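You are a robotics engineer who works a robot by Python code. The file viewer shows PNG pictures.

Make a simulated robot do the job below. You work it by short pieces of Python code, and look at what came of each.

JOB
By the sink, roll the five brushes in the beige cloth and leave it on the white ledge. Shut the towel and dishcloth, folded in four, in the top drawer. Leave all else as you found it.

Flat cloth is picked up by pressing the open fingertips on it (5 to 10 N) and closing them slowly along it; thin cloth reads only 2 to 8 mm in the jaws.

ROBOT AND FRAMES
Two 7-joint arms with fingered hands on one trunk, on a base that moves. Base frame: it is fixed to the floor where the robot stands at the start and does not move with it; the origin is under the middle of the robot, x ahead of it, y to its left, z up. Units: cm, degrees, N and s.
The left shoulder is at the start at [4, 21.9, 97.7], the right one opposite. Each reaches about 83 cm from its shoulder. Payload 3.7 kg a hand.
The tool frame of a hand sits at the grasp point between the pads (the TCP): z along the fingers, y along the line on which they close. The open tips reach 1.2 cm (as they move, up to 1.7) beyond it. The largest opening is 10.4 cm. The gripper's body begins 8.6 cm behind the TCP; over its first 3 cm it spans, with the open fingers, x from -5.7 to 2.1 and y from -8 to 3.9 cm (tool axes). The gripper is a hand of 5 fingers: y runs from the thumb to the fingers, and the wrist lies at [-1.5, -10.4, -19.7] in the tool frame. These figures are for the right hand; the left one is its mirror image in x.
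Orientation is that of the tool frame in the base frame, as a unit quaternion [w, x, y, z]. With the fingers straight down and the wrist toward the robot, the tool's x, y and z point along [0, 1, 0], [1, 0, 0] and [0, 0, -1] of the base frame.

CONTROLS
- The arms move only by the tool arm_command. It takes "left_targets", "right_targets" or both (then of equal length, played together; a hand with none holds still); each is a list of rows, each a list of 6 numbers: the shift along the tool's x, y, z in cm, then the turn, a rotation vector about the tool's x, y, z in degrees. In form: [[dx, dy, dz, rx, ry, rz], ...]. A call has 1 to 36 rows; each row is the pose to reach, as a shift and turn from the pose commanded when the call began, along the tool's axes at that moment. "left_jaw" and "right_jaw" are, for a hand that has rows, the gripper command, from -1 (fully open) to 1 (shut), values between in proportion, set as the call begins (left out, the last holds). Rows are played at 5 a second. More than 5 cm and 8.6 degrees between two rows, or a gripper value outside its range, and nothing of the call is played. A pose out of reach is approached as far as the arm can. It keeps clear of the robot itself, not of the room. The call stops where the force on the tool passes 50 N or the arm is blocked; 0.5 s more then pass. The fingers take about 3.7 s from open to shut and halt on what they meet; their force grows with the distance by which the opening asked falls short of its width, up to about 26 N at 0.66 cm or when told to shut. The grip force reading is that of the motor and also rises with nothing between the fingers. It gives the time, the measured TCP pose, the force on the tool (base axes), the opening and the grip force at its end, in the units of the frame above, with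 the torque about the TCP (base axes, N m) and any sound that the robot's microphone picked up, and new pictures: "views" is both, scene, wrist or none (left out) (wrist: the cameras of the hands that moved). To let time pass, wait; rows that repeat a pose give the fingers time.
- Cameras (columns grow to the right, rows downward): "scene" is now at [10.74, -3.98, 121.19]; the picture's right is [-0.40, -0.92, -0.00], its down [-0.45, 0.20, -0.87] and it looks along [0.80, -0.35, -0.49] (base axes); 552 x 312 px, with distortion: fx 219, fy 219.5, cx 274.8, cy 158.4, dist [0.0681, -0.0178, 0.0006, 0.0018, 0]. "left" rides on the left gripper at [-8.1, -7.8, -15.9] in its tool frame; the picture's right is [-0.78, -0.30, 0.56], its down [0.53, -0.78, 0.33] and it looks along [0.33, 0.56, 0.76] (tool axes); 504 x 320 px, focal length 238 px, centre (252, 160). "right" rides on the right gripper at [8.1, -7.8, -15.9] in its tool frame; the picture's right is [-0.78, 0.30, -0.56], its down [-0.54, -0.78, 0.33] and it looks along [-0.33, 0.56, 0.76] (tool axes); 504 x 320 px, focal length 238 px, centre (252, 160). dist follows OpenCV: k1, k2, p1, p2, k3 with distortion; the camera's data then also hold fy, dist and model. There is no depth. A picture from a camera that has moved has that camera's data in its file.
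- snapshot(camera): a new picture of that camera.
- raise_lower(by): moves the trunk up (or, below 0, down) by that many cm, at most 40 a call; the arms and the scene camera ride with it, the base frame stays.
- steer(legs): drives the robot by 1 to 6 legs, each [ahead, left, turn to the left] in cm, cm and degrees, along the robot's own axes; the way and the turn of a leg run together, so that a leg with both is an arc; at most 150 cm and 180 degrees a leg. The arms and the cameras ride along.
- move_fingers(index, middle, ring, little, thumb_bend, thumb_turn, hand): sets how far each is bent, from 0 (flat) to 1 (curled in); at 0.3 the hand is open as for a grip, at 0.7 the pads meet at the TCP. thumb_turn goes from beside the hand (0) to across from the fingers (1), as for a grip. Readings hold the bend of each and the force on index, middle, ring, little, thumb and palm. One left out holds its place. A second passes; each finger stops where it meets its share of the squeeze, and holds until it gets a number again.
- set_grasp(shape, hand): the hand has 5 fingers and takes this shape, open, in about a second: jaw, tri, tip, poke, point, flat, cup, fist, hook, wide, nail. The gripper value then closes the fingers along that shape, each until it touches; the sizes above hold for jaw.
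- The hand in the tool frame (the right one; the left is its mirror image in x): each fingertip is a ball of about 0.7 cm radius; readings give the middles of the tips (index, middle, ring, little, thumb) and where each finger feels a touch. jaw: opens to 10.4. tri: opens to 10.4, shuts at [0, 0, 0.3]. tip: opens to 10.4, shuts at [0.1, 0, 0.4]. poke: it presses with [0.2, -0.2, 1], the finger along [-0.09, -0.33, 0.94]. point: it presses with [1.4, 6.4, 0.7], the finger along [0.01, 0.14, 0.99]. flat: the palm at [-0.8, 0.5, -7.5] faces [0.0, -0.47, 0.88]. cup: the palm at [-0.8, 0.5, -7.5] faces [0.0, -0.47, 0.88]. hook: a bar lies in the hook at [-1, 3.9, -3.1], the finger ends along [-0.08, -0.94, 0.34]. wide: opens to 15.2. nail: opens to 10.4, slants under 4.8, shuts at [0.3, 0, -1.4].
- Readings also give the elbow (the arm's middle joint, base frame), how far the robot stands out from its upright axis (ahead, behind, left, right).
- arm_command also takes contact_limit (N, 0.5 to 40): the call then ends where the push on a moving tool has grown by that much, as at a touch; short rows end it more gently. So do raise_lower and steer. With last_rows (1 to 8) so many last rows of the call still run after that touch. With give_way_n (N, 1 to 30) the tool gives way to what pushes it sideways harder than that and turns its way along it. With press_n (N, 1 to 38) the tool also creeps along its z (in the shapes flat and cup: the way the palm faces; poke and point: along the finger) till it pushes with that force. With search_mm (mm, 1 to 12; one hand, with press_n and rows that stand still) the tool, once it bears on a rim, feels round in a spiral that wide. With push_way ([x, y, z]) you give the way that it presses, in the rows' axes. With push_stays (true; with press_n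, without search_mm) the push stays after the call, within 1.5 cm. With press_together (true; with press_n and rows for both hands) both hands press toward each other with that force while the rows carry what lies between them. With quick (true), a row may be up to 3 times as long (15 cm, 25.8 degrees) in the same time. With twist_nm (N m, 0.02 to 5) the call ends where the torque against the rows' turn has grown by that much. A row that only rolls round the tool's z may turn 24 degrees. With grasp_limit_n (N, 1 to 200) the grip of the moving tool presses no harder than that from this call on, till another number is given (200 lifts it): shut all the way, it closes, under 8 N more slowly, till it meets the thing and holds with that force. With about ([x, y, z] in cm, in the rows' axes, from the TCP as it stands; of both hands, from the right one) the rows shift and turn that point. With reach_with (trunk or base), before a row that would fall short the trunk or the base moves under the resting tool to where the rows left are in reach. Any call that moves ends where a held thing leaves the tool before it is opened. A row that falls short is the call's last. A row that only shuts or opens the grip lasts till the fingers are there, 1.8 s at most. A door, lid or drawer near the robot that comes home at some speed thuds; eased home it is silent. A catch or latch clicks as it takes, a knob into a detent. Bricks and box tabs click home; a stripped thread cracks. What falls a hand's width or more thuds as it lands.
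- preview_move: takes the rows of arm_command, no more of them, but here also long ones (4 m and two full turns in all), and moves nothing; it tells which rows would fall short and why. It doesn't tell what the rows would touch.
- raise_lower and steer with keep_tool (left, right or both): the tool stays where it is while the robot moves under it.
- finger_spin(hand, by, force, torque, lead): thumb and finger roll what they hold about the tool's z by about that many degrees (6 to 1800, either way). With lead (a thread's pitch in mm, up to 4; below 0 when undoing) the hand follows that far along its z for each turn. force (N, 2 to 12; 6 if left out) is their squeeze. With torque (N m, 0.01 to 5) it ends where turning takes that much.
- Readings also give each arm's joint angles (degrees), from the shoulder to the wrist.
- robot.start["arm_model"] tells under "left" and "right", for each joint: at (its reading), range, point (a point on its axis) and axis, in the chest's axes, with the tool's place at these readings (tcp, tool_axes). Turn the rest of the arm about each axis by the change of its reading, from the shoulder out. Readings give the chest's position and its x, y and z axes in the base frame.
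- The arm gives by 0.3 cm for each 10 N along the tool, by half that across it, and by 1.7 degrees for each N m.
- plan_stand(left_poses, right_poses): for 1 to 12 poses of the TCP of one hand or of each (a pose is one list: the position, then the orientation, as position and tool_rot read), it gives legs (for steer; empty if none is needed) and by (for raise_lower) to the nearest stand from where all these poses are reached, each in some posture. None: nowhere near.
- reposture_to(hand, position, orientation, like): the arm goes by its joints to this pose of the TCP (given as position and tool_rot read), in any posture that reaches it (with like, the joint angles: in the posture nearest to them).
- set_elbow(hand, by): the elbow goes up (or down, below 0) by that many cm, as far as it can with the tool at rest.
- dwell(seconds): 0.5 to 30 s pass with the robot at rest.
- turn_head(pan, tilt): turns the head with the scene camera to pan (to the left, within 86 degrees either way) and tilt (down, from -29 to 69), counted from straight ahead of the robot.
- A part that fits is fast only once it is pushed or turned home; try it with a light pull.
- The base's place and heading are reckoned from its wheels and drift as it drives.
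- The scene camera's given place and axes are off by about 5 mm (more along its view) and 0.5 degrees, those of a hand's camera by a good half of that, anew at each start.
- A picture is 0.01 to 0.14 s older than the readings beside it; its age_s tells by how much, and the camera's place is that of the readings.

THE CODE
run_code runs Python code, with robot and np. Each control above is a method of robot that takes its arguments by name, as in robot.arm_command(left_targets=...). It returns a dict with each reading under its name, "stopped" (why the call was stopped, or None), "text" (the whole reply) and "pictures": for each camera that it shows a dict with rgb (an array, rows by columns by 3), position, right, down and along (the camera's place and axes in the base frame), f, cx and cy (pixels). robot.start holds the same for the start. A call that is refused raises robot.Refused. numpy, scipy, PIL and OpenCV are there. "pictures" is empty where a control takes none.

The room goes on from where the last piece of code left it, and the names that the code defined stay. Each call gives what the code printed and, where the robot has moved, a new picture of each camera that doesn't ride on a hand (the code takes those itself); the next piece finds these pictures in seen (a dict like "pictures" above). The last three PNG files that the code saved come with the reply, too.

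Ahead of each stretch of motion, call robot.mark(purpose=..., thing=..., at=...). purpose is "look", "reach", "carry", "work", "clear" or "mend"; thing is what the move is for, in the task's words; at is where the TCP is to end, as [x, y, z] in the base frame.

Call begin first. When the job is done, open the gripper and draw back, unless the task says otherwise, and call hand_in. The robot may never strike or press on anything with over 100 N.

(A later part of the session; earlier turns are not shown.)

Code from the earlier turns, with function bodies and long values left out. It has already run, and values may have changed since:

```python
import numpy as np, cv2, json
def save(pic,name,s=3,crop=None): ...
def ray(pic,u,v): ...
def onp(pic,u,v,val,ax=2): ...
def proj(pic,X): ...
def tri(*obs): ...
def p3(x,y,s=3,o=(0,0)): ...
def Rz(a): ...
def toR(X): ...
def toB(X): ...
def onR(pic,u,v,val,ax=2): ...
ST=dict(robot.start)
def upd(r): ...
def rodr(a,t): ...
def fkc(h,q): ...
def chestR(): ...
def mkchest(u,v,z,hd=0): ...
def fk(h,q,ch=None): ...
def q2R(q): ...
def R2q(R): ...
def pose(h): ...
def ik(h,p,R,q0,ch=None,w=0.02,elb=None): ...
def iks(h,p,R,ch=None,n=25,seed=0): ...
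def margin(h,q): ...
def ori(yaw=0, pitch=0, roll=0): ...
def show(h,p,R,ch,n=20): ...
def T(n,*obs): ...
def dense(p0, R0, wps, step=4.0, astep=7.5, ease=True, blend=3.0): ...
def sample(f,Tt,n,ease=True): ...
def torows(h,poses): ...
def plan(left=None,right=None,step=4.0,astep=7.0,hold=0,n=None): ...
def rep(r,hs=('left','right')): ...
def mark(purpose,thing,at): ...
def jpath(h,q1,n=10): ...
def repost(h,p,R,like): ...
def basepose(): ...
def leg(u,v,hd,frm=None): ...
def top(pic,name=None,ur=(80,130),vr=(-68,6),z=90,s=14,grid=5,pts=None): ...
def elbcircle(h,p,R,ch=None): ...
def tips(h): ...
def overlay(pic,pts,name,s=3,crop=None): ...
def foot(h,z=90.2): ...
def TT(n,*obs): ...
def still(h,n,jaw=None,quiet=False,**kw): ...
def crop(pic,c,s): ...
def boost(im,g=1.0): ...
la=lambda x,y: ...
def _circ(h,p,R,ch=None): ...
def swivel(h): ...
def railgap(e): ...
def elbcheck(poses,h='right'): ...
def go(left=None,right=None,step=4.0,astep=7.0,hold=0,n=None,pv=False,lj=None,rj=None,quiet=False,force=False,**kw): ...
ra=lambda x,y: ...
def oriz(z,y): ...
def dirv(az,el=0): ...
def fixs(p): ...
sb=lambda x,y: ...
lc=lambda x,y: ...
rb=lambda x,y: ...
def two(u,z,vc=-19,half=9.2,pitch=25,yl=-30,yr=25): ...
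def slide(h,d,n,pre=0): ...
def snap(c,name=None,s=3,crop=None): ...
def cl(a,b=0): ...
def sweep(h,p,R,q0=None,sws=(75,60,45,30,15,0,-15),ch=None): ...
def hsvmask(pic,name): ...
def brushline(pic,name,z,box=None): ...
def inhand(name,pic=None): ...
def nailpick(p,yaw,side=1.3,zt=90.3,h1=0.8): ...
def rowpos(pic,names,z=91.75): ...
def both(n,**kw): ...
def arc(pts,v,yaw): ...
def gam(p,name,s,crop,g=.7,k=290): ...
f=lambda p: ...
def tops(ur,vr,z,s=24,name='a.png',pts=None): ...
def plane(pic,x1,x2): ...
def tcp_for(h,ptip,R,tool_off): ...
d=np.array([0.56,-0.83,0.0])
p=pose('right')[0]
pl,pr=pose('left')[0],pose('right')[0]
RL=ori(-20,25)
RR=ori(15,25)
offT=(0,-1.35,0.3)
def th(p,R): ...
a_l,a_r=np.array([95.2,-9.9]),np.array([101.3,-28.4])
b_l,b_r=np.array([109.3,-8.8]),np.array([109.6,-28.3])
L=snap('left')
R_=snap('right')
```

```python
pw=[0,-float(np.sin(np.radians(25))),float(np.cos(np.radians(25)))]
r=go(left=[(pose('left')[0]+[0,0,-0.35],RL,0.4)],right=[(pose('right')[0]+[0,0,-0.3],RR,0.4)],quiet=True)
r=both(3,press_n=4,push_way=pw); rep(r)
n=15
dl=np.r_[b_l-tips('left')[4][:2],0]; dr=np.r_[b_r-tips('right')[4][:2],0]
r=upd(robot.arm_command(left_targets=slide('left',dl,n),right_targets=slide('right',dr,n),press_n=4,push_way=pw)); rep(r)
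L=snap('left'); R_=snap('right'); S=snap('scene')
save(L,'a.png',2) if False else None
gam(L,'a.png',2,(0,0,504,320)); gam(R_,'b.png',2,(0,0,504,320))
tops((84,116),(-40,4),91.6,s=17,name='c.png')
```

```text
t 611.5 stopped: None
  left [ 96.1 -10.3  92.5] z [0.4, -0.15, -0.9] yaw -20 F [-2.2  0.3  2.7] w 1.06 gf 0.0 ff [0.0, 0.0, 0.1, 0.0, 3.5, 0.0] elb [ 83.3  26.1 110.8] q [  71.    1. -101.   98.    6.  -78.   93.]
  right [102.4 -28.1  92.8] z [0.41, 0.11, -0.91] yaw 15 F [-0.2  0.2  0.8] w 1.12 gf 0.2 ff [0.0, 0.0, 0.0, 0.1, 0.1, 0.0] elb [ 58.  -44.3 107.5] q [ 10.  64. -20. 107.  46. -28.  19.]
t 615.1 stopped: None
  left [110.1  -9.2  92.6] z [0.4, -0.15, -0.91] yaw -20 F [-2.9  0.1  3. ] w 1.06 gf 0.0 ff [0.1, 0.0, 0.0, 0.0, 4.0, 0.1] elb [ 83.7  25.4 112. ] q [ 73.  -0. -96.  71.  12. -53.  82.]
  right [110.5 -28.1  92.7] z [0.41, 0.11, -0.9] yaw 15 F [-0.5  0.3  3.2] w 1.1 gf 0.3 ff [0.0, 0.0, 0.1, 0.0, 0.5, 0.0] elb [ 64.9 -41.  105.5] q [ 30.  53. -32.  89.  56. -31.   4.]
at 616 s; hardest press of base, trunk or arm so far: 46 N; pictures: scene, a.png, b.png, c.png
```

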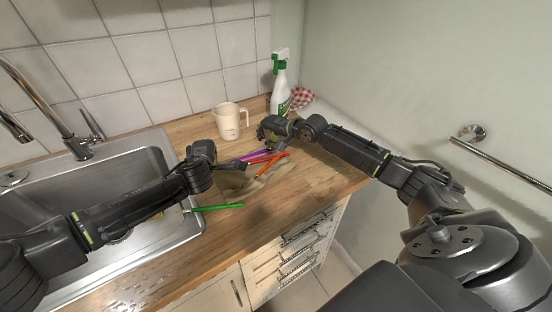

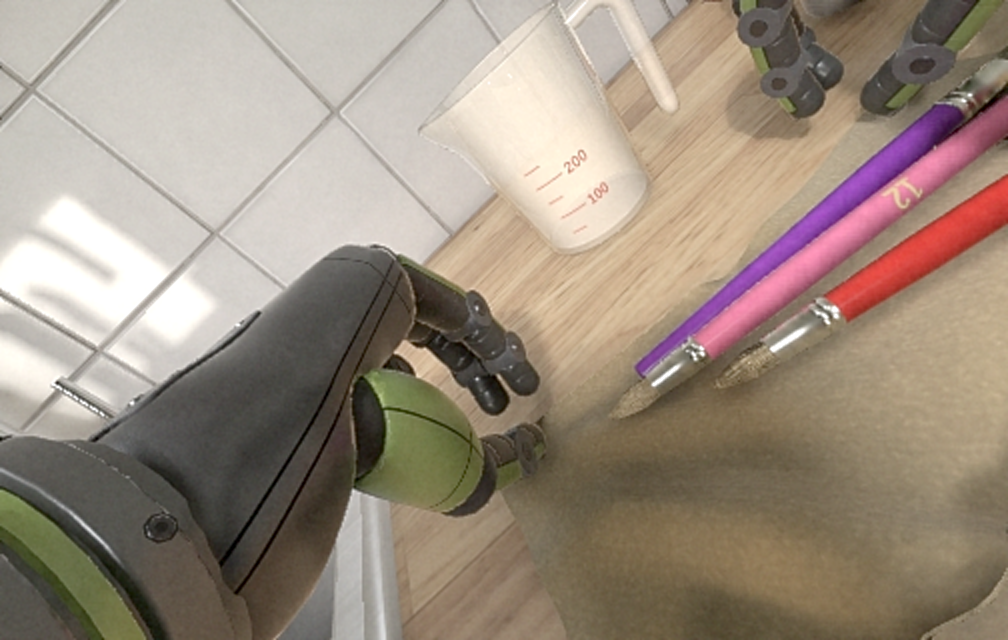

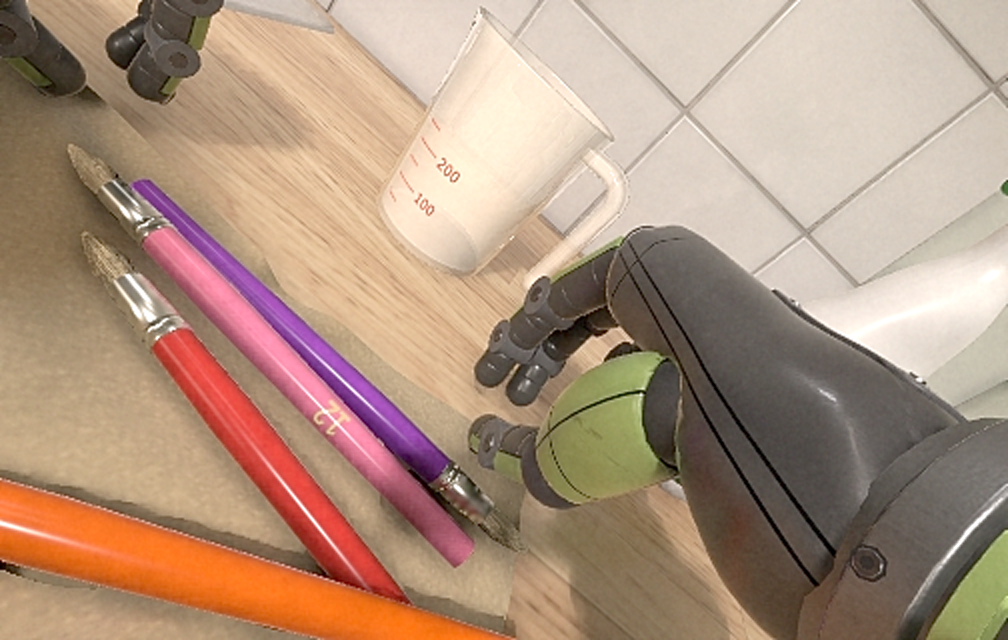

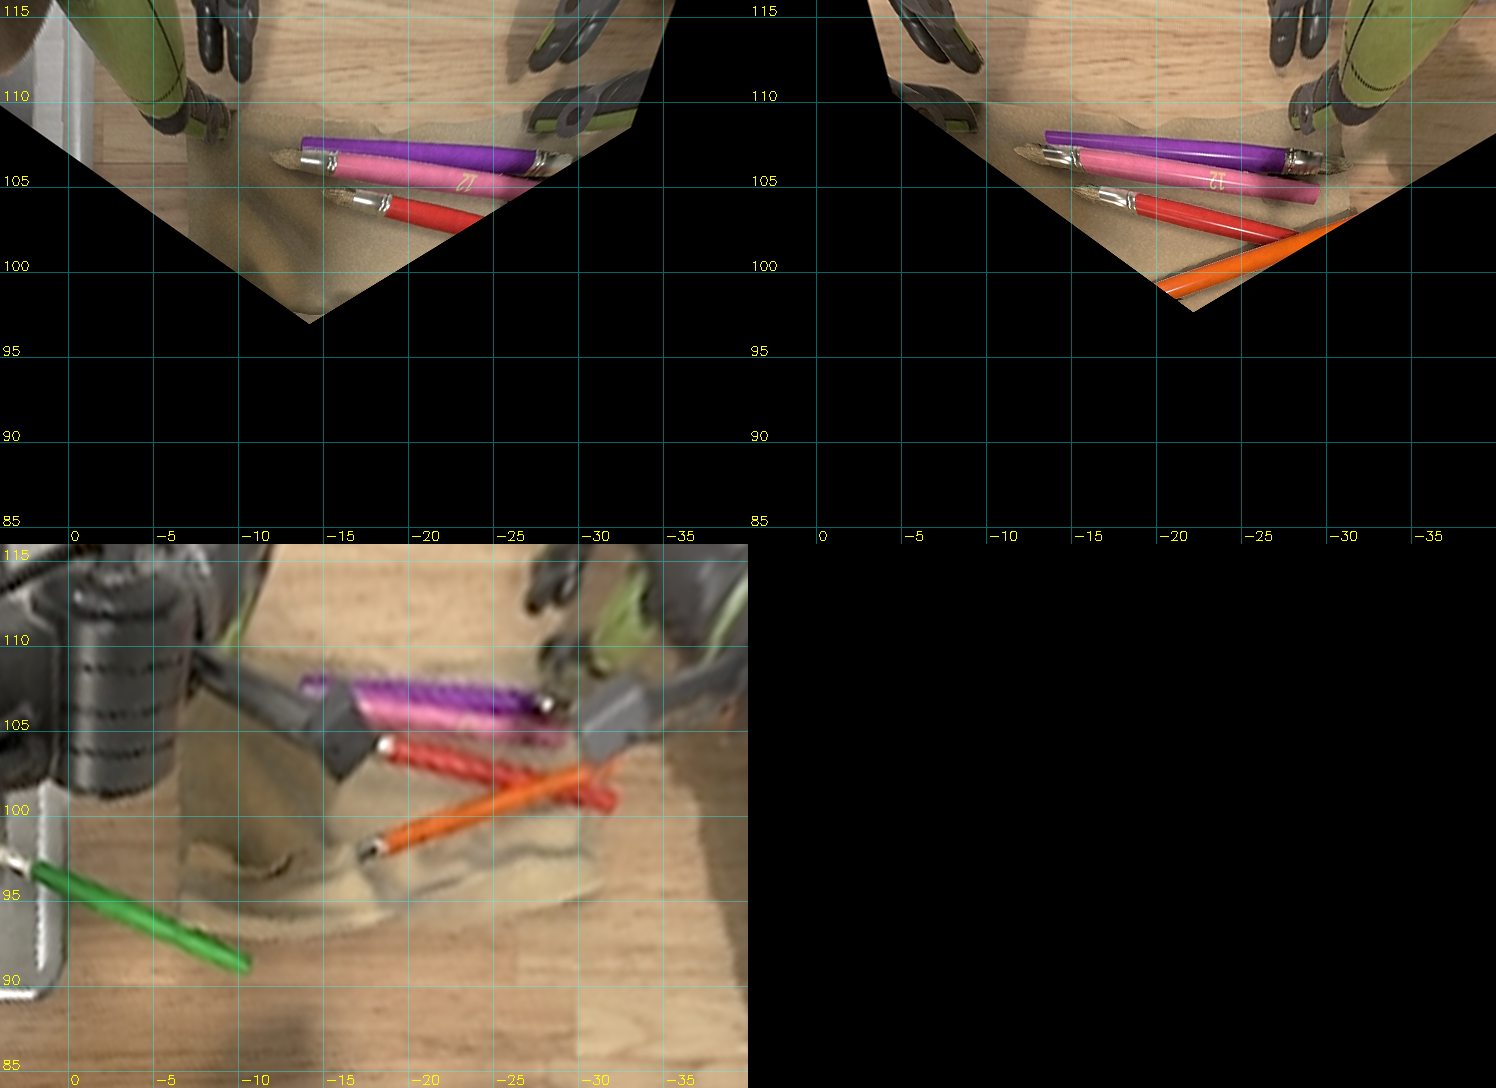

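```python
mark('mend','beige cloth',(98,-13,98))
pl=pose('left')[0]
r=go(left=[(pl+[-0.5,0,3.5],RL,1.5),((98,-12,98.5),ori(-15,0))],lj=0.17,quiet=True)
L=snap('left'); S=snap('scene')
gam(L,'a.png',3,(130,0,504,320))
top(L,'b.png',(86,112),(-36,0),91.8,26)
```

```text
at 618 s; hardest press of base, trunk or arm so far: 46 N; pictures: scene, a.png, b.png
```

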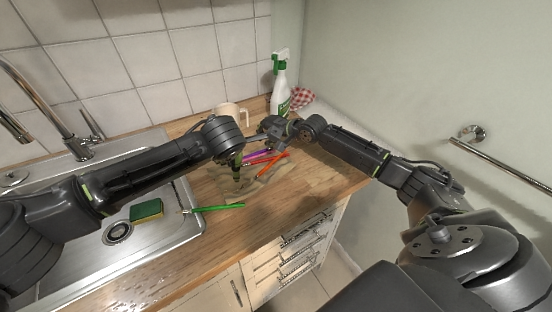

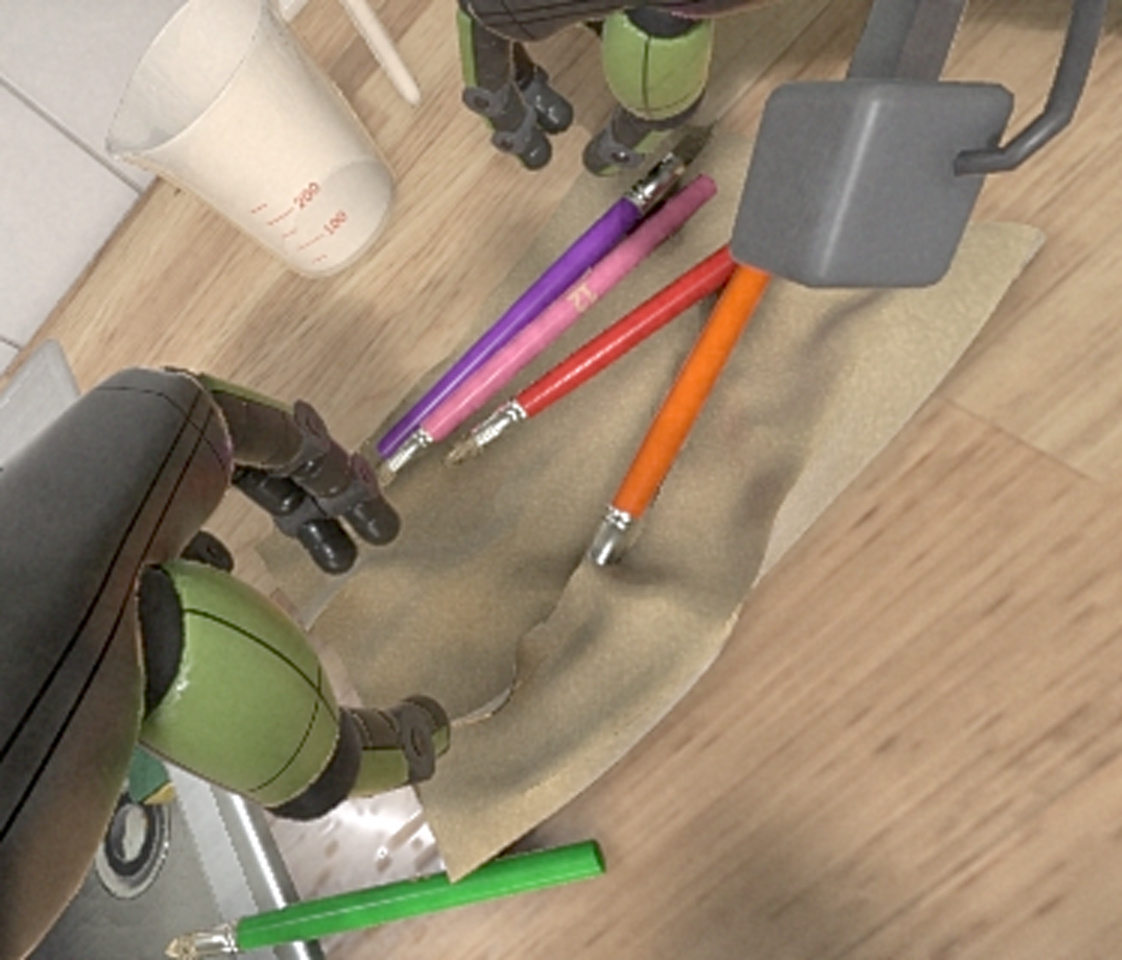

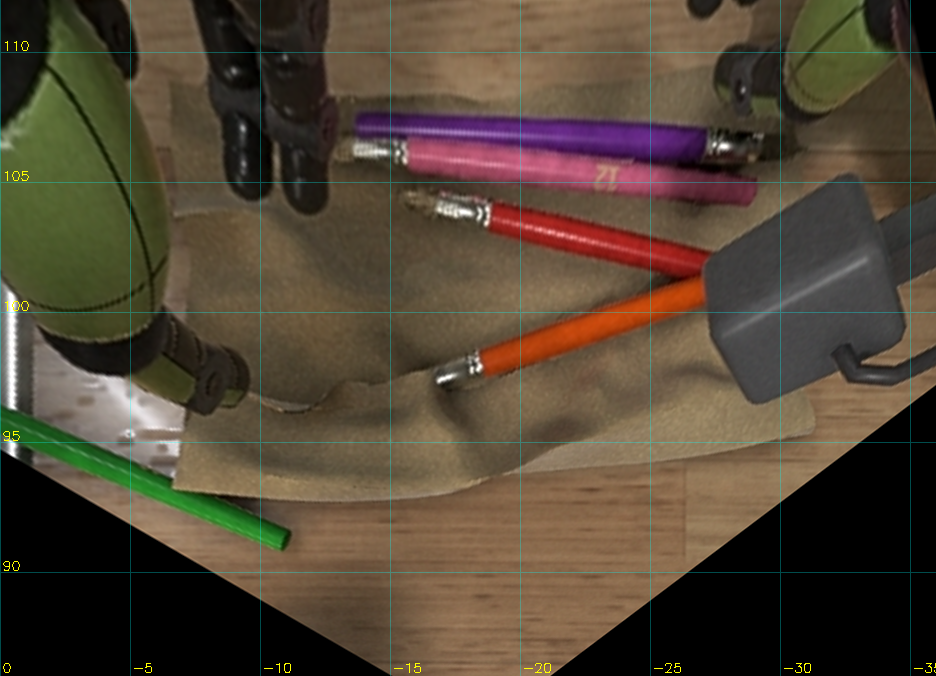

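```python
Rl=ori(-12,-17); off=(0,2.85,0.35)
W=[((99.0,-12.0,95.0),2.0),((98.8,-12.1,92.45),1.0),((95.0,-12.7,92.3),1.0),((91.5,-14.6,92.3),1.0),((86.3,-16.5,92.25),1.0),((85.3,-16.5,95.5),1.5)]
wp=[(tcp_for('left',p,Rl,off),Rl,s) for p,s in W]
go(left=wp,pv=True)
mark('mend','beige cloth',wp[-1][0])
r=go(left=wp)
L=snap('left'); S=snap('scene')
gam(L,'a.png',3,(130,0,504,320))
top(L,'b.png',(82,112),(-36,0),91.6,26)
```

```text
22 rows: every row is in reach
t 622.6 stopped: None
  left [ 82.8 -16.   96.7] z [-0.28, 0.06, -0.96] yaw -12 F [-1.1  0.3 -0.9] w 4.36 gf 0.1 ff [0.0, 0.0, 0.0, 0.0, 0.0, 0.0] elb [ 82.5  15.8 116.5] q [ 79. -18. -87.  84.  59. -94.  88.]
at 623 s; hardest press of base, trunk or arm so far: 46 N; pictures: scene, a.png, b.png
```

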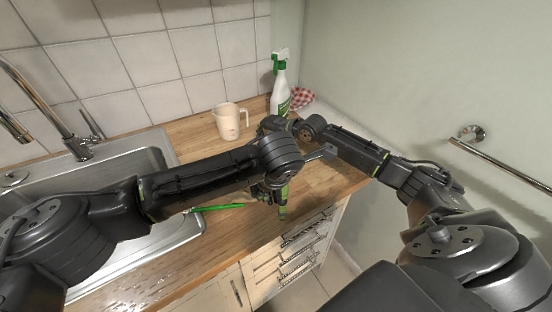

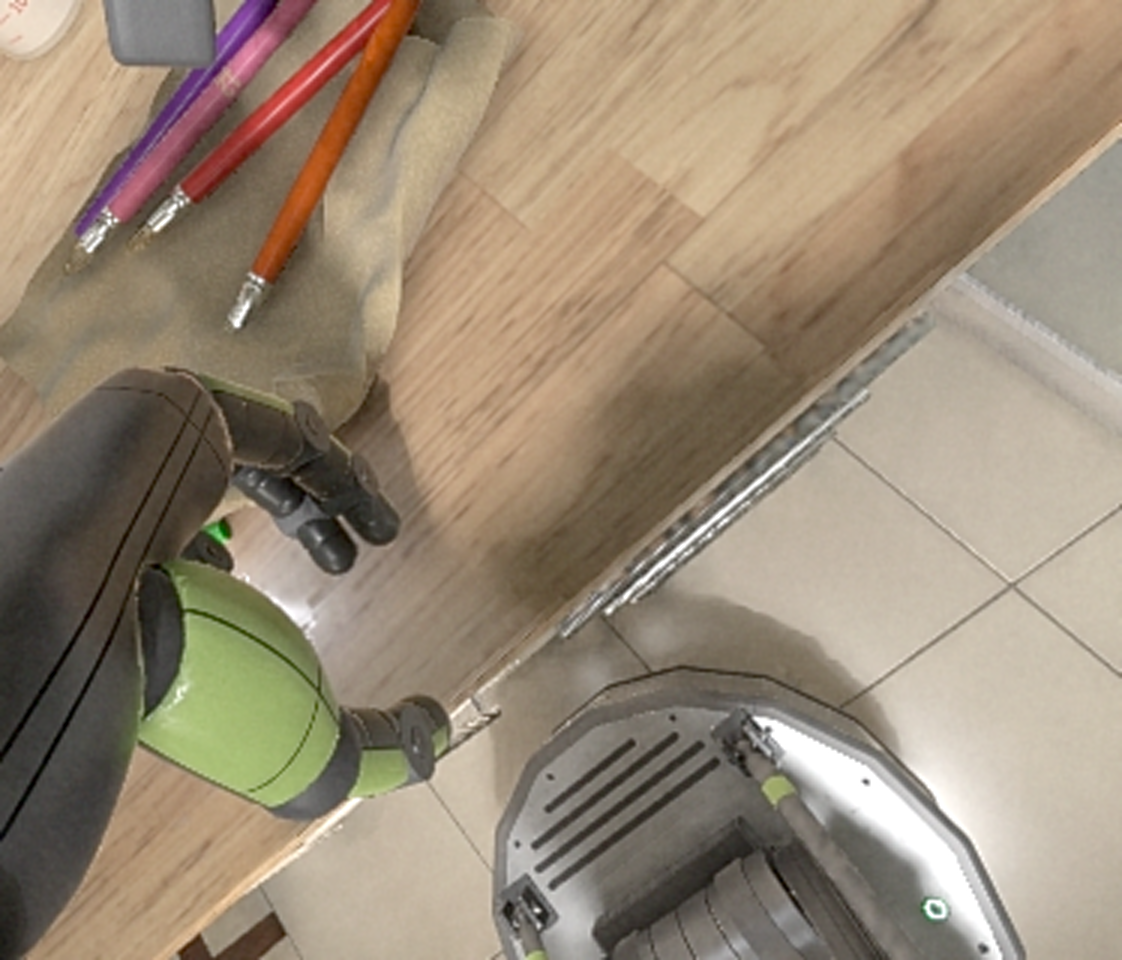

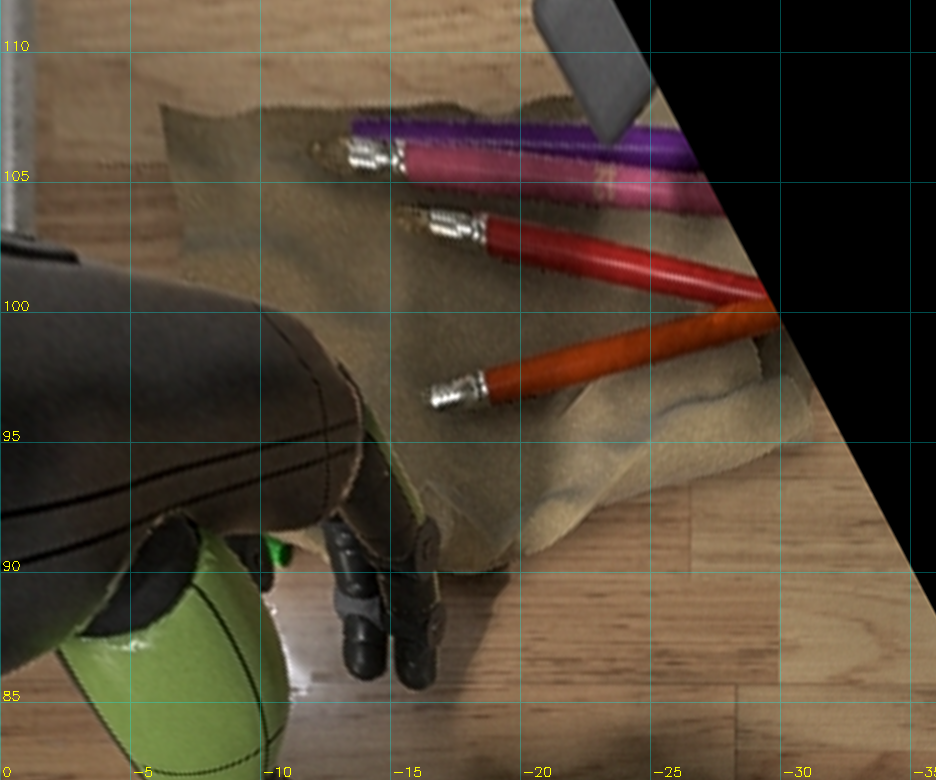

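```python
mark('mend','beige cloth',(93,-23,98))
pr=pose('right')[0]
r=go(left=[((86,-12,99),ori(-15,-8)),((94.5,-2.5,99),ori(-22,0))],right=[(pr+[-1,0,3.5],ori(15,25),1.5),((100,-26,99.5),ori(25,5)),((94,-24,98.5),ori(35,-12))],rj=0.17,quiet=True)
L=snap('left'); R_=snap('right'); S=snap('scene')
gam(L,'a.png',3,(130,0,504,320)); gam(R_,'b.png',3,(0,0,380,320))
tops((84,112),(-38,4),91.6,s=18,name='c.png')
```

```text
at 625 s; hardest press of base, trunk or arm so far: 46 N; pictures: scene, a.png, b.png, c.png
```

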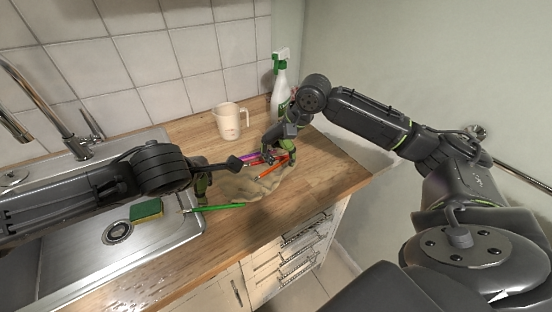

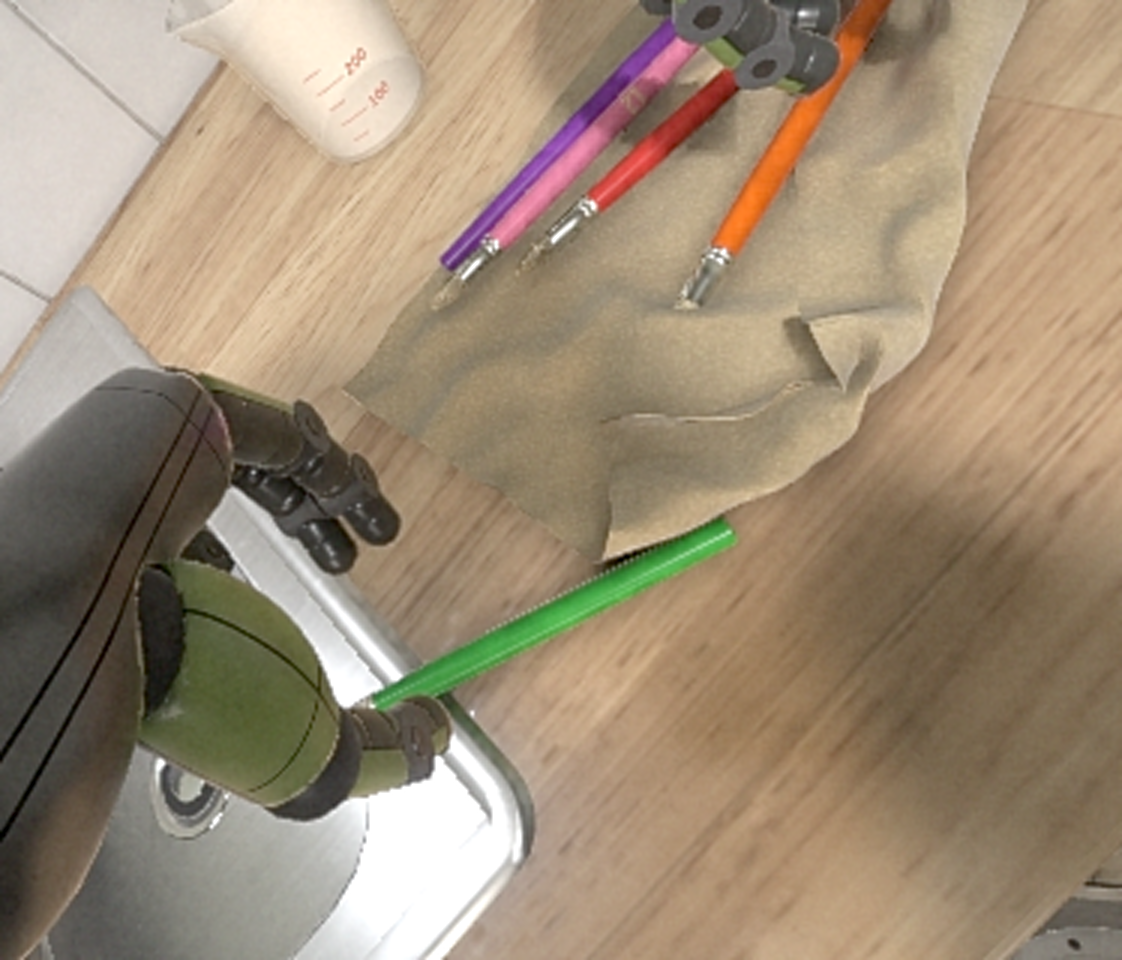

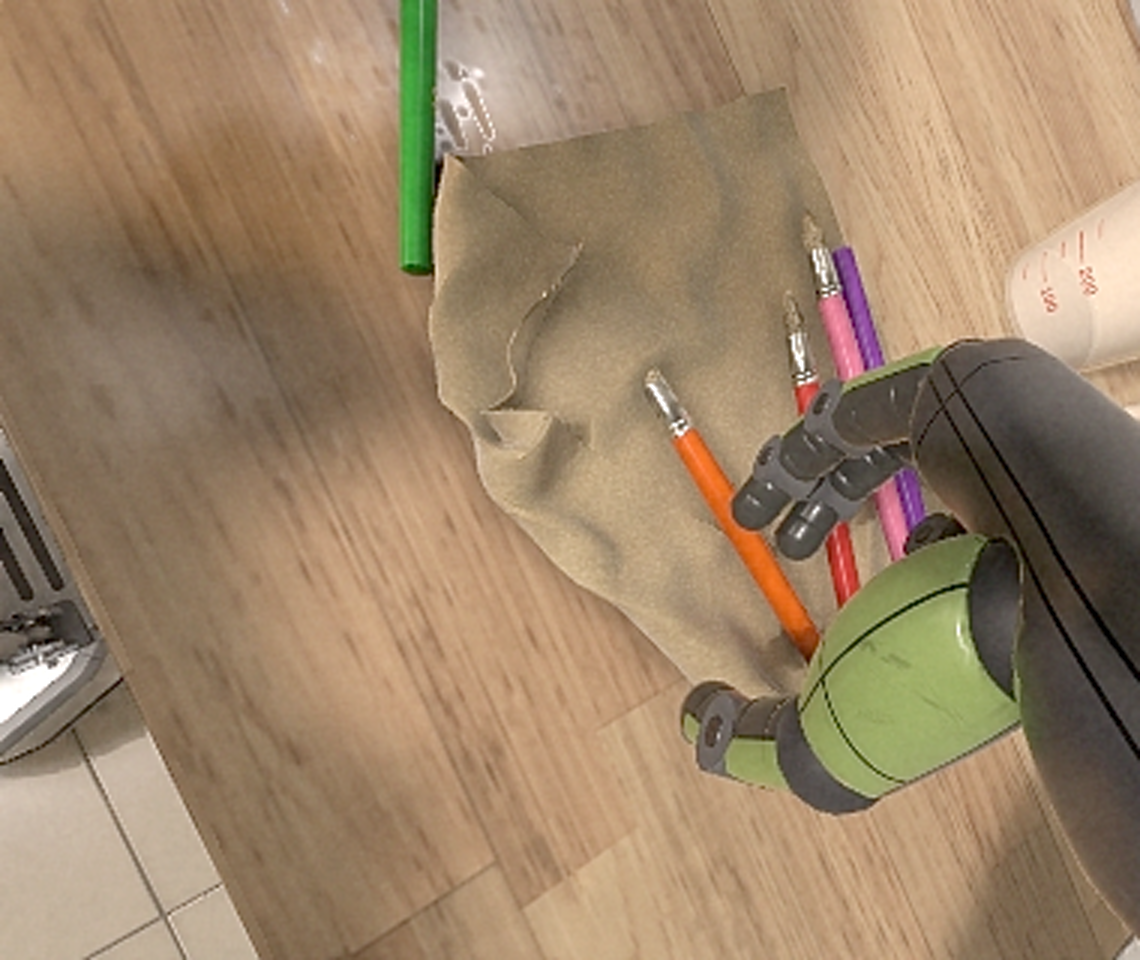

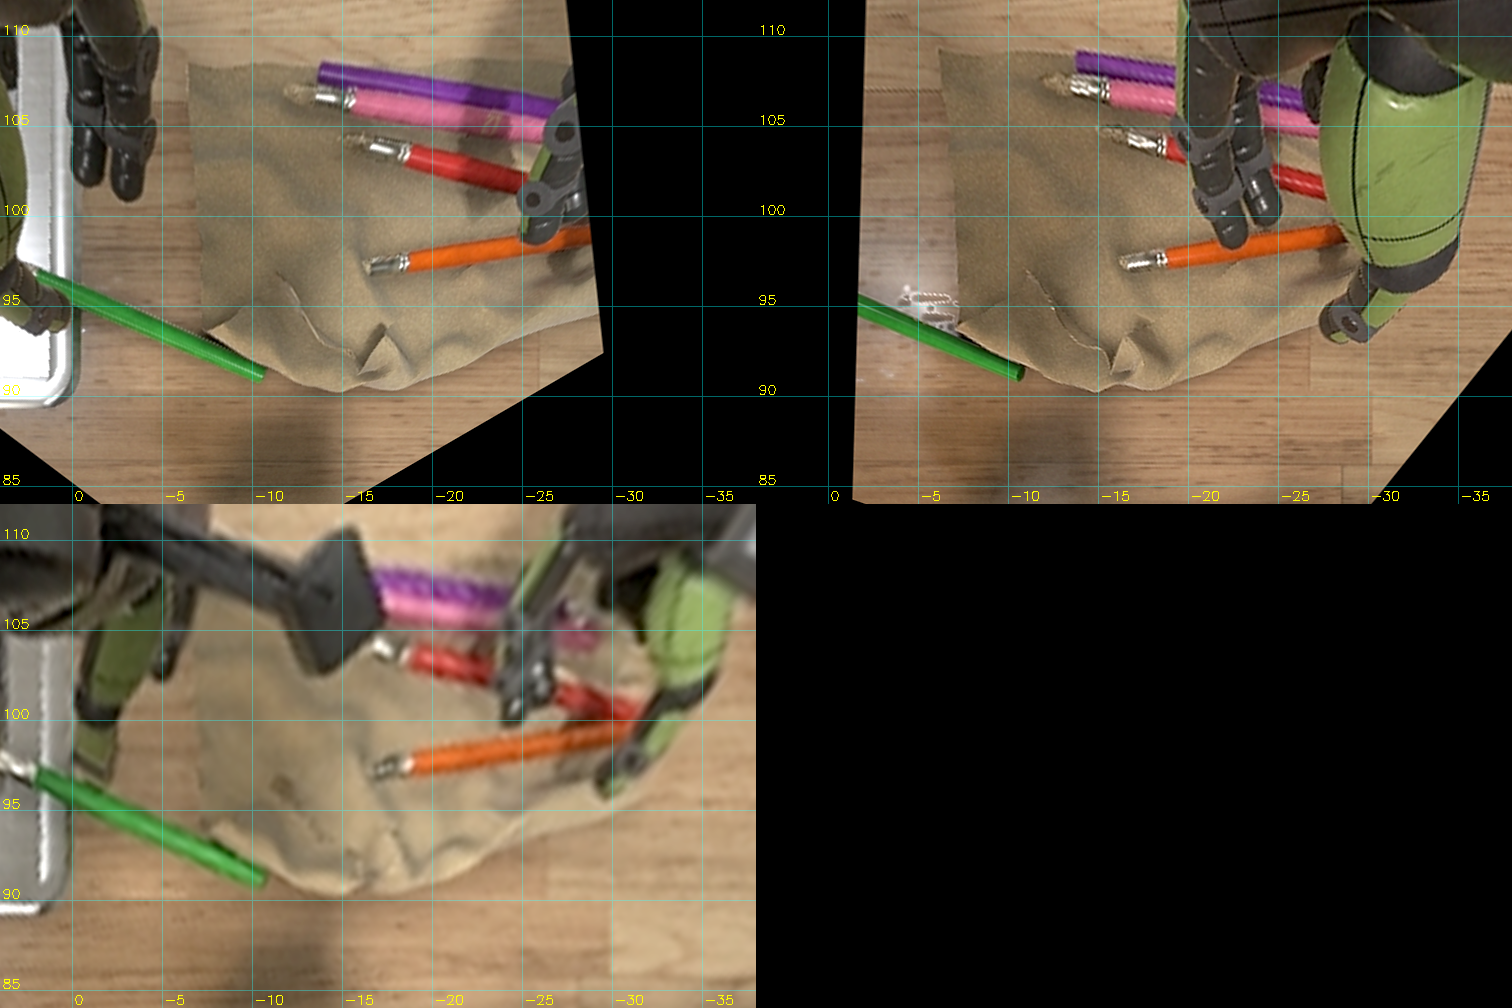

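```python
oL=(130,0)
t=onR(L,*p3(728,533,3,oL),91.5); j=onR(L,*p3(378,702,3,oL),92.0); print(t,j,onR(R_,*p3(415,268,3,(0,0)),91.5))
TT('corner',(L,*p3(605,422,3,oL)),(R_,*p3(582,243,3,(0,0))))
dg=(j-t)/np.linalg.norm(j-t); cg=t+8.0*dg; yg=float(np.degrees(np.arctan2(dg[1],dg[0]))-90); print(cg,yg)
mark('mend','green brush',(cg[0],cg[1],90.5))
upd(robot.set_grasp(shape='nail',hand='left'))
Rg=ori(yg,0)
r=go(left=[((cg[0],cg[1],96.5),Rg),((cg[0],cg[1],92.6),Rg,1.2)],lj=0.55,n=12)
print(tips('left'))
L=snap('left'); overlay(L,[[*tips('left')[0][:2],91.8],[*tips('left')[4][:2],91.8]],'a.png',5,(170,120,370,300))
```

```text
[ 91.1 -10.5  91.5] [96.5  1.7 92. ] [ 91.3 -10.6  91.5]
corner [ 96.5 -11.3  92.2] [0.14, 0.14]
[94.4 -3.2 91.8] -23.865784055933887
t 629.3 stopped: None
  left [94.4 -3.1 92.6] z [-0.0, 0.0, -1.0] yaw -24 F [-0.8  0.2 -0.5] w 2.24 gf 0.2 ff [0.1, 0.0, 0.1, 0.0, 0.0, 0.0] elb [ 84.4  31.8 115.1] q [ 78.  11. -95. 102.  42. -74.  75.]
[[96.  -4.1 94. ]
 [94.4 -2.1 97.3]
 [94.8 -0.5 98.1]
 [95.2  0.6 98.7]
 [92.6 -2.5 94.2]]
at 629 s; hardest press of base, trunk or arm so far: 46 N; pictures: scene, a.png
```

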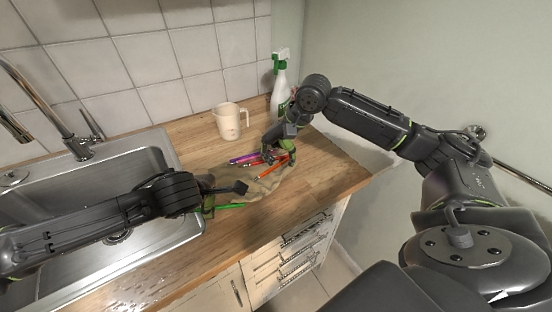

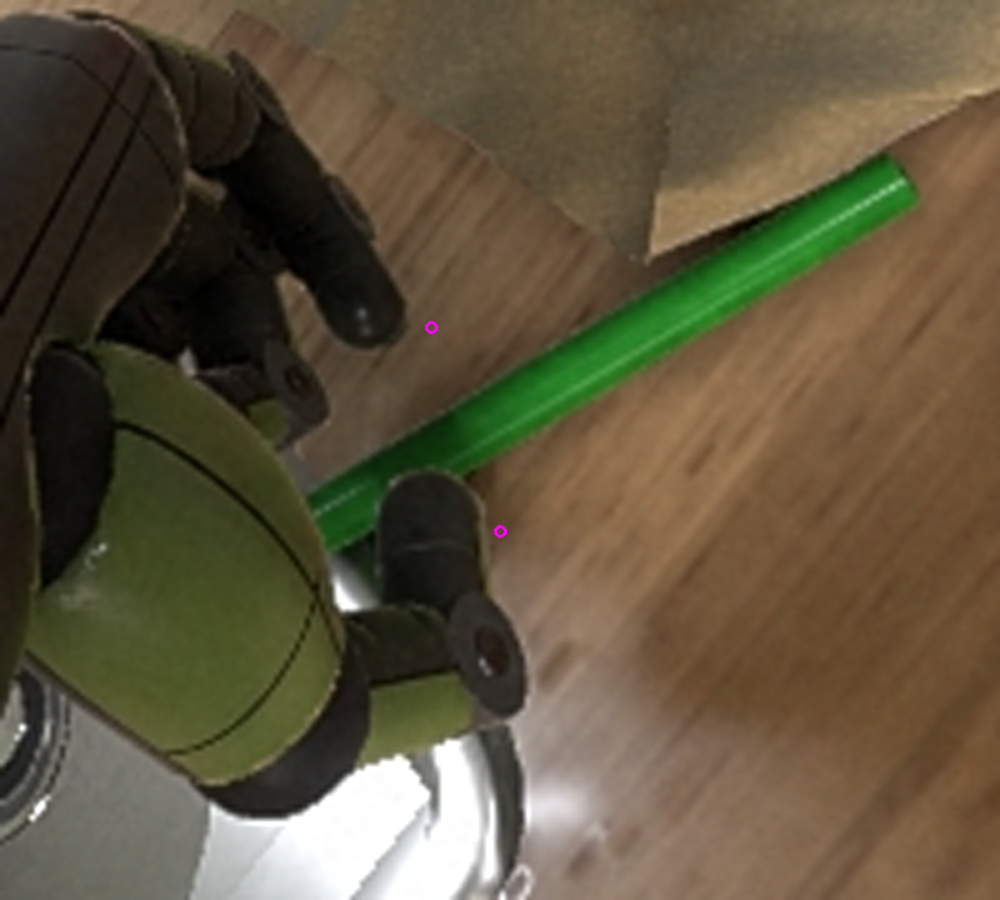

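```python
r=go(left=[((cg[0],cg[1],90.9),Rg,0.8),((cg[0],cg[1],89.8),Rg,0.4)],contact_limit=2.5,quiet=True)
print(pose('left')[0])
r=still('left',2,press_n=3,quiet=True)
r=still('left',5,jaw=1,grasp_limit_n=5,press_n=3)
print(tips('left')[[0,4]])
L=snap('left'); gam(L,'a.png',5,(170,120,370,300))
```

```text
t 631.3 stopped: stopped in row 6 (left hand): the force on the tool changed by as much as was asked; the commanded pose now lies on the row's line, as far along as the tool got
  left [94.4 -3.3 90.2] z [0.0, -0.0, -1.0] yaw -24 F [-1.5  0.1 -0.2] w 2.28 gf 0.0 ff [0.6, 0.1, 0.2, 0.0, 0.3, 0.1] elb [ 84.   31.8 113.5] q [ 75.  11. -96. 101.  38. -72.  75.]
[94.4 -3.3 90.2]
t 634.1 stopped: None
  left [94.4 -3.3 90.1] z [0.01, -0.0, -1.0] yaw -24 F [-0.  -0.4  2.6] w 0.76 gf 5.7 ff [7.2, 0.0, 0.0, 0.0, 3.5, 0.0] elb [ 83.9  31.7 113.5] q [ 75.  11. -96. 101.  38. -71.  75.]
[[95.1 -4.1 91.4]
 [93.1 -2.9 91.6]]
at 634 s; hardest press of base, trunk or arm so far: 46 N; pictures: scene, a.png
```

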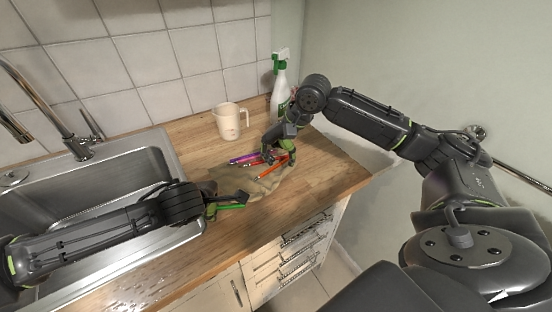

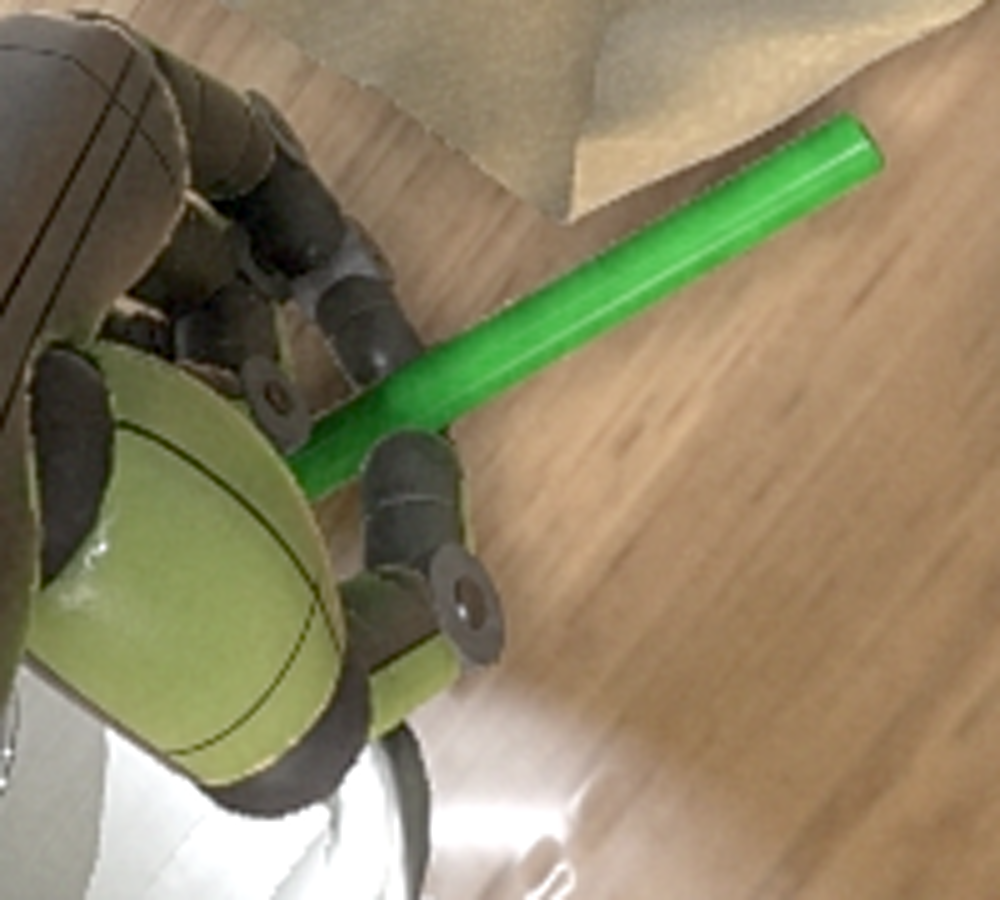

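```python
p=pose('left')[0]
mark('carry','green brush',(100.5,-19.4,90.5))
r=go(left=[(p+[0,0,2.4],Rg,0.8)],quiet=True)
r=go(left=[(p+[1,-2,4.5],Rg,1.5),((100.5,-19.4,94.6),ori(-2,0),2.5),((100.5,-19.4,92.6),ori(-2,0),1.0)],right=[((96,-36,101),ori(38,-5),5),((96,-40,101),ori(40,0),1.0)])
L=snap('left'); R_=snap('right'); gam(L,'a.png',3,(130,0,504,320)); gam(R_,'b.png',3,(0,0,380,320))
```

```text
Traceback (most recent call last):
  File "code196", line 4, in <module>
    r=go(left=[(p+[1,-2,4.5],Rg,1.5),((100.5,-19.4,94.6),ori(-2,0),2.5),((100.5,-19.4,92.6),ori(-2,0),1.0)],right=[((96,-36,101),ori(38,-5),5),((96,-40,101),ori(40,0),1.0)])
  File "code30", line 35, in go
    if not t.startswith('every row') and not force: raise RuntimeError('not in reach; nothing moved: '+r['text'][:700])
                                                    ^^^^^^^^^^^^^^^^^^^^^^^^^^^^^^^^^^^^^^^^^^^^^^^^^^^^^^^^^^^^^^^^^^^
RuntimeError: not in reach; nothing moved: left hand would fall short: row 9, 10, 11, 12 (row 9: joint 2 at its end (1 is at the shoulder); short by 1.3 cm and 2.0 degrees; no clear posture reaches the last pose from here; it does with the base 0.0 cm ahead and -10.0 to the left; it does with the tool turned by [-12.0, -8.0, 0.0] degrees about the base axes; with reach_with the robot looks for a place from which the rows are in reach)
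left fingertips at the last pose, as now bent (base frame): [[97.4, -34.8, 93.9], [96.3, -33.4, 98.2], [96.4, -31.8, 98.9], [96.6, -30.6, 99.4], [95.2, -34.4, 94.0]]
right fingertips at the last pose, as now bent (base frame): [[90.8, -51.8, 100.6], [91.8, -53.3, 100.6], [89.5, -56.6, 106.5], [90.1, -57
at 635 s; hardest press of base, trunk or arm so far: 46 N; pictures: scene
```

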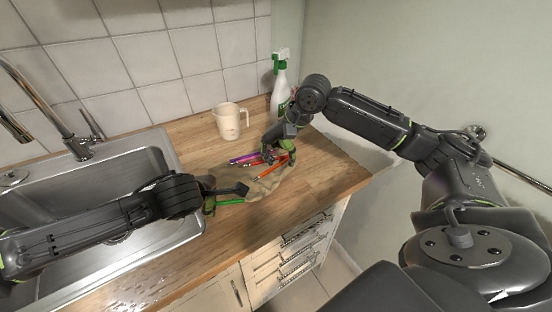

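```python
p=pose('left')[0]
for pit in (6,10,14):
    print(pit,end=' ')
    go(left=[(p+[1,-2,2],Rg,2.5),((100.5,-19.4,94.6),ori(-2,pit),3.5),((100.5,-19.4,91),ori(-2,pit),2.0)],right=[((96,-36,101),ori(38,-5),5),((96,-40,101),ori(40,0),1.0)],pv=True)
L=snap('left'); gam(L,'a.png',3,(130,0,504,320))
```

```text
6 swivel, rail gap now, with drift: (69, np.float64(6.9), np.float64(6.9))
9 rows: left hand would fall short: row 7, 8, 9 (row 7: joint 2 at its end (1 is at the shoulder); short by 1.9 cm and 3.0 degrees; no clear posture reaches the last pose from here; it does with the base 0.0 cm ahead and -10.0 to the left; it does with the tool turned by [-12.0, -8.0, -1.0] degrees about the base axes; with reach_with the robot looks for a place from which the rows are in reach)
10 swivel, rail gap now, with drift: (69, np.float64(6.9), np.float64(6.9))
9 rows: left hand would fall short: row 7, 8, 9 (row 7: joint 2 at its end (1 is at the shoulder); short by 1.7 cm and 2.0 degrees; no clear posture reaches the last pose from here; it does with the base 0.0 cm ahead and -10.0 to the left; it does with the tool turned by [-12.0, -8.0, -2.0] degrees about the base axes; with reach_with the robot looks for a place from which the rows are in reach)
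14 swivel, rail gap now, with drift: (69, np.float64(6.9), np.float64(6.9))
9 rows: left hand would fall short: row 7, 8, 9 (row 7: joint 2 at its end (1 is at the shoulder); short by 1.5 cm and 2.0 degrees; no clear posture reaches the last pose from here; it does with the base -7.1 cm ahead and -7.1 to the left; it does with the tool turned by [-12.0, -9.0, -3.0] degrees about the base axes; with reach_with the robot looks for a place from which the rows are in reach)
at 635 s; hardest press of base, trunk or arm so far: 46 N; pictures: scene, a.png
```

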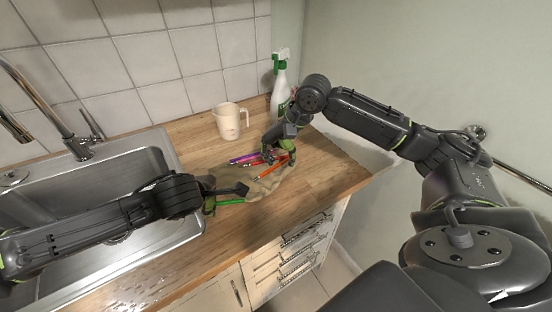

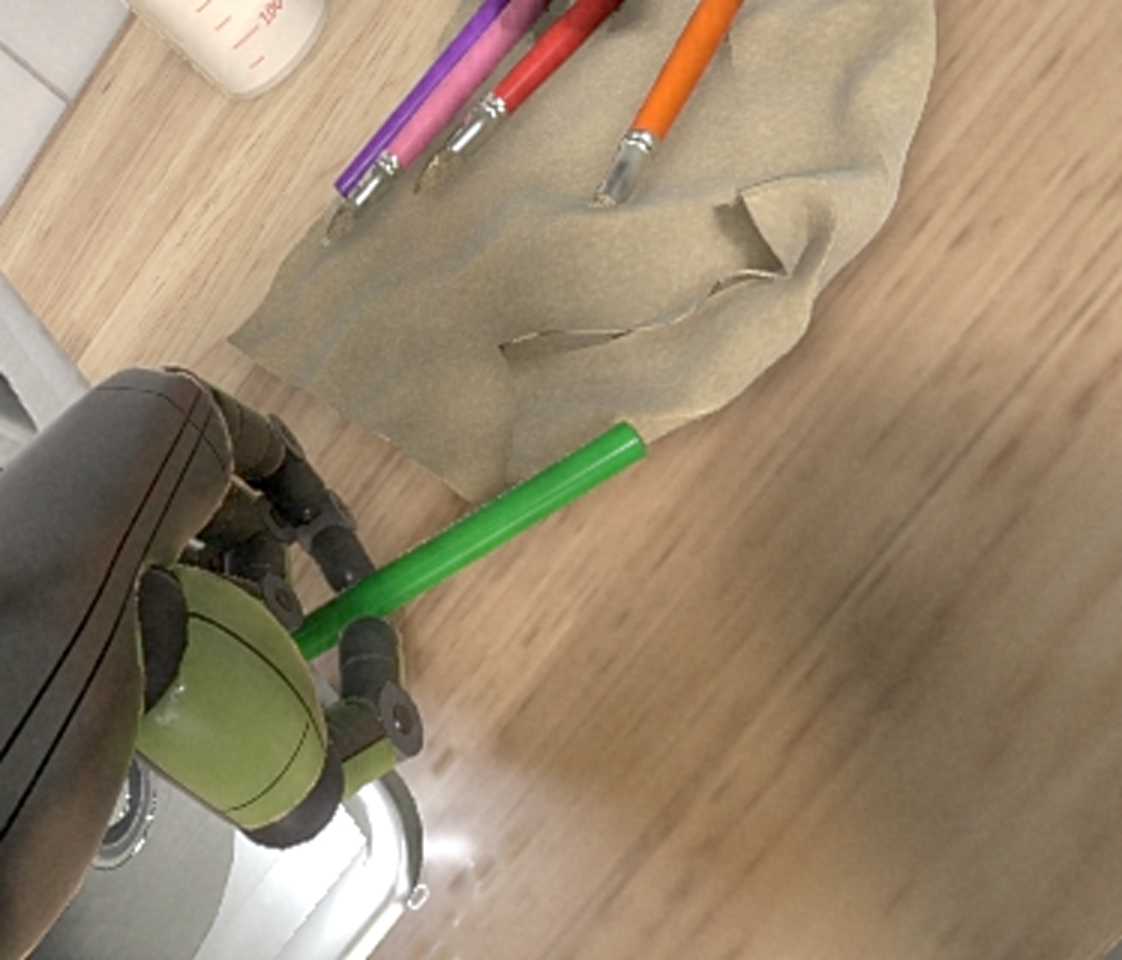

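```python
mark('carry','green brush',(100.5,-19.4,92.6))
r=upd(robot.steer(legs=[leg(49.1,1.3,0)])); print(r['stopped'],basepose(),pose('left')[0],pose('right')[0],toR(ST['right_elbow']))
p=pose('left')[0]
r=go(left=[(p+[1,-1,2],Rg,1.5),((100.5,-19.4,94.6),ori(-2,0),2.5),((100.5,-19.4,92.6),ori(-2,0),1.0)],right=[((99,-37,101),ori(38,-5),5),((100,-39,101),ori(40,0),1.0)])
L=snap('left'); R_=snap('right'); gam(L,'a.png',3,(130,0,504,320)); gam(R_,'b.png',3,(0,0,380,320))
```

```text
None (np.float64(49.590185528261756), np.float64(1.5893392566025244), np.float64(0.3999999999999986)) [94.3 -7.7 92.2] [ 94.  -28.5  98.3] [ 65.8 -48.2 112. ]
t 639.2 stopped: None
  left [100.5 -19.3  92.6] z [0.0, -0.0, -1.0] yaw -2 F [-1.1  0.4 -1. ] w 0.68 gf 4.7 ff [3.9, 0.0, 0.1, 0.0, 3.9, 0.0] elb [ 82.1  11.2 114.8] q [ 76. -19. -91.  59.  40. -79.  82.]
  right [100.  -38.9 101. ] z [-0.0, -0.0, -1.0] yaw 40 F [ 0.   0.  -0.1] w 4.52 gf 0.1 ff [0.0, 0.0, 0.0, 0.0, 0.0, 0.0] elb [ 64.6 -49.1 113.2] q [ 45.  66. -29.  87.  90. -75. -30.]
at 639 s; hardest press of base, trunk or arm so far: 46 N; pictures: scene, a.png, b.png
```

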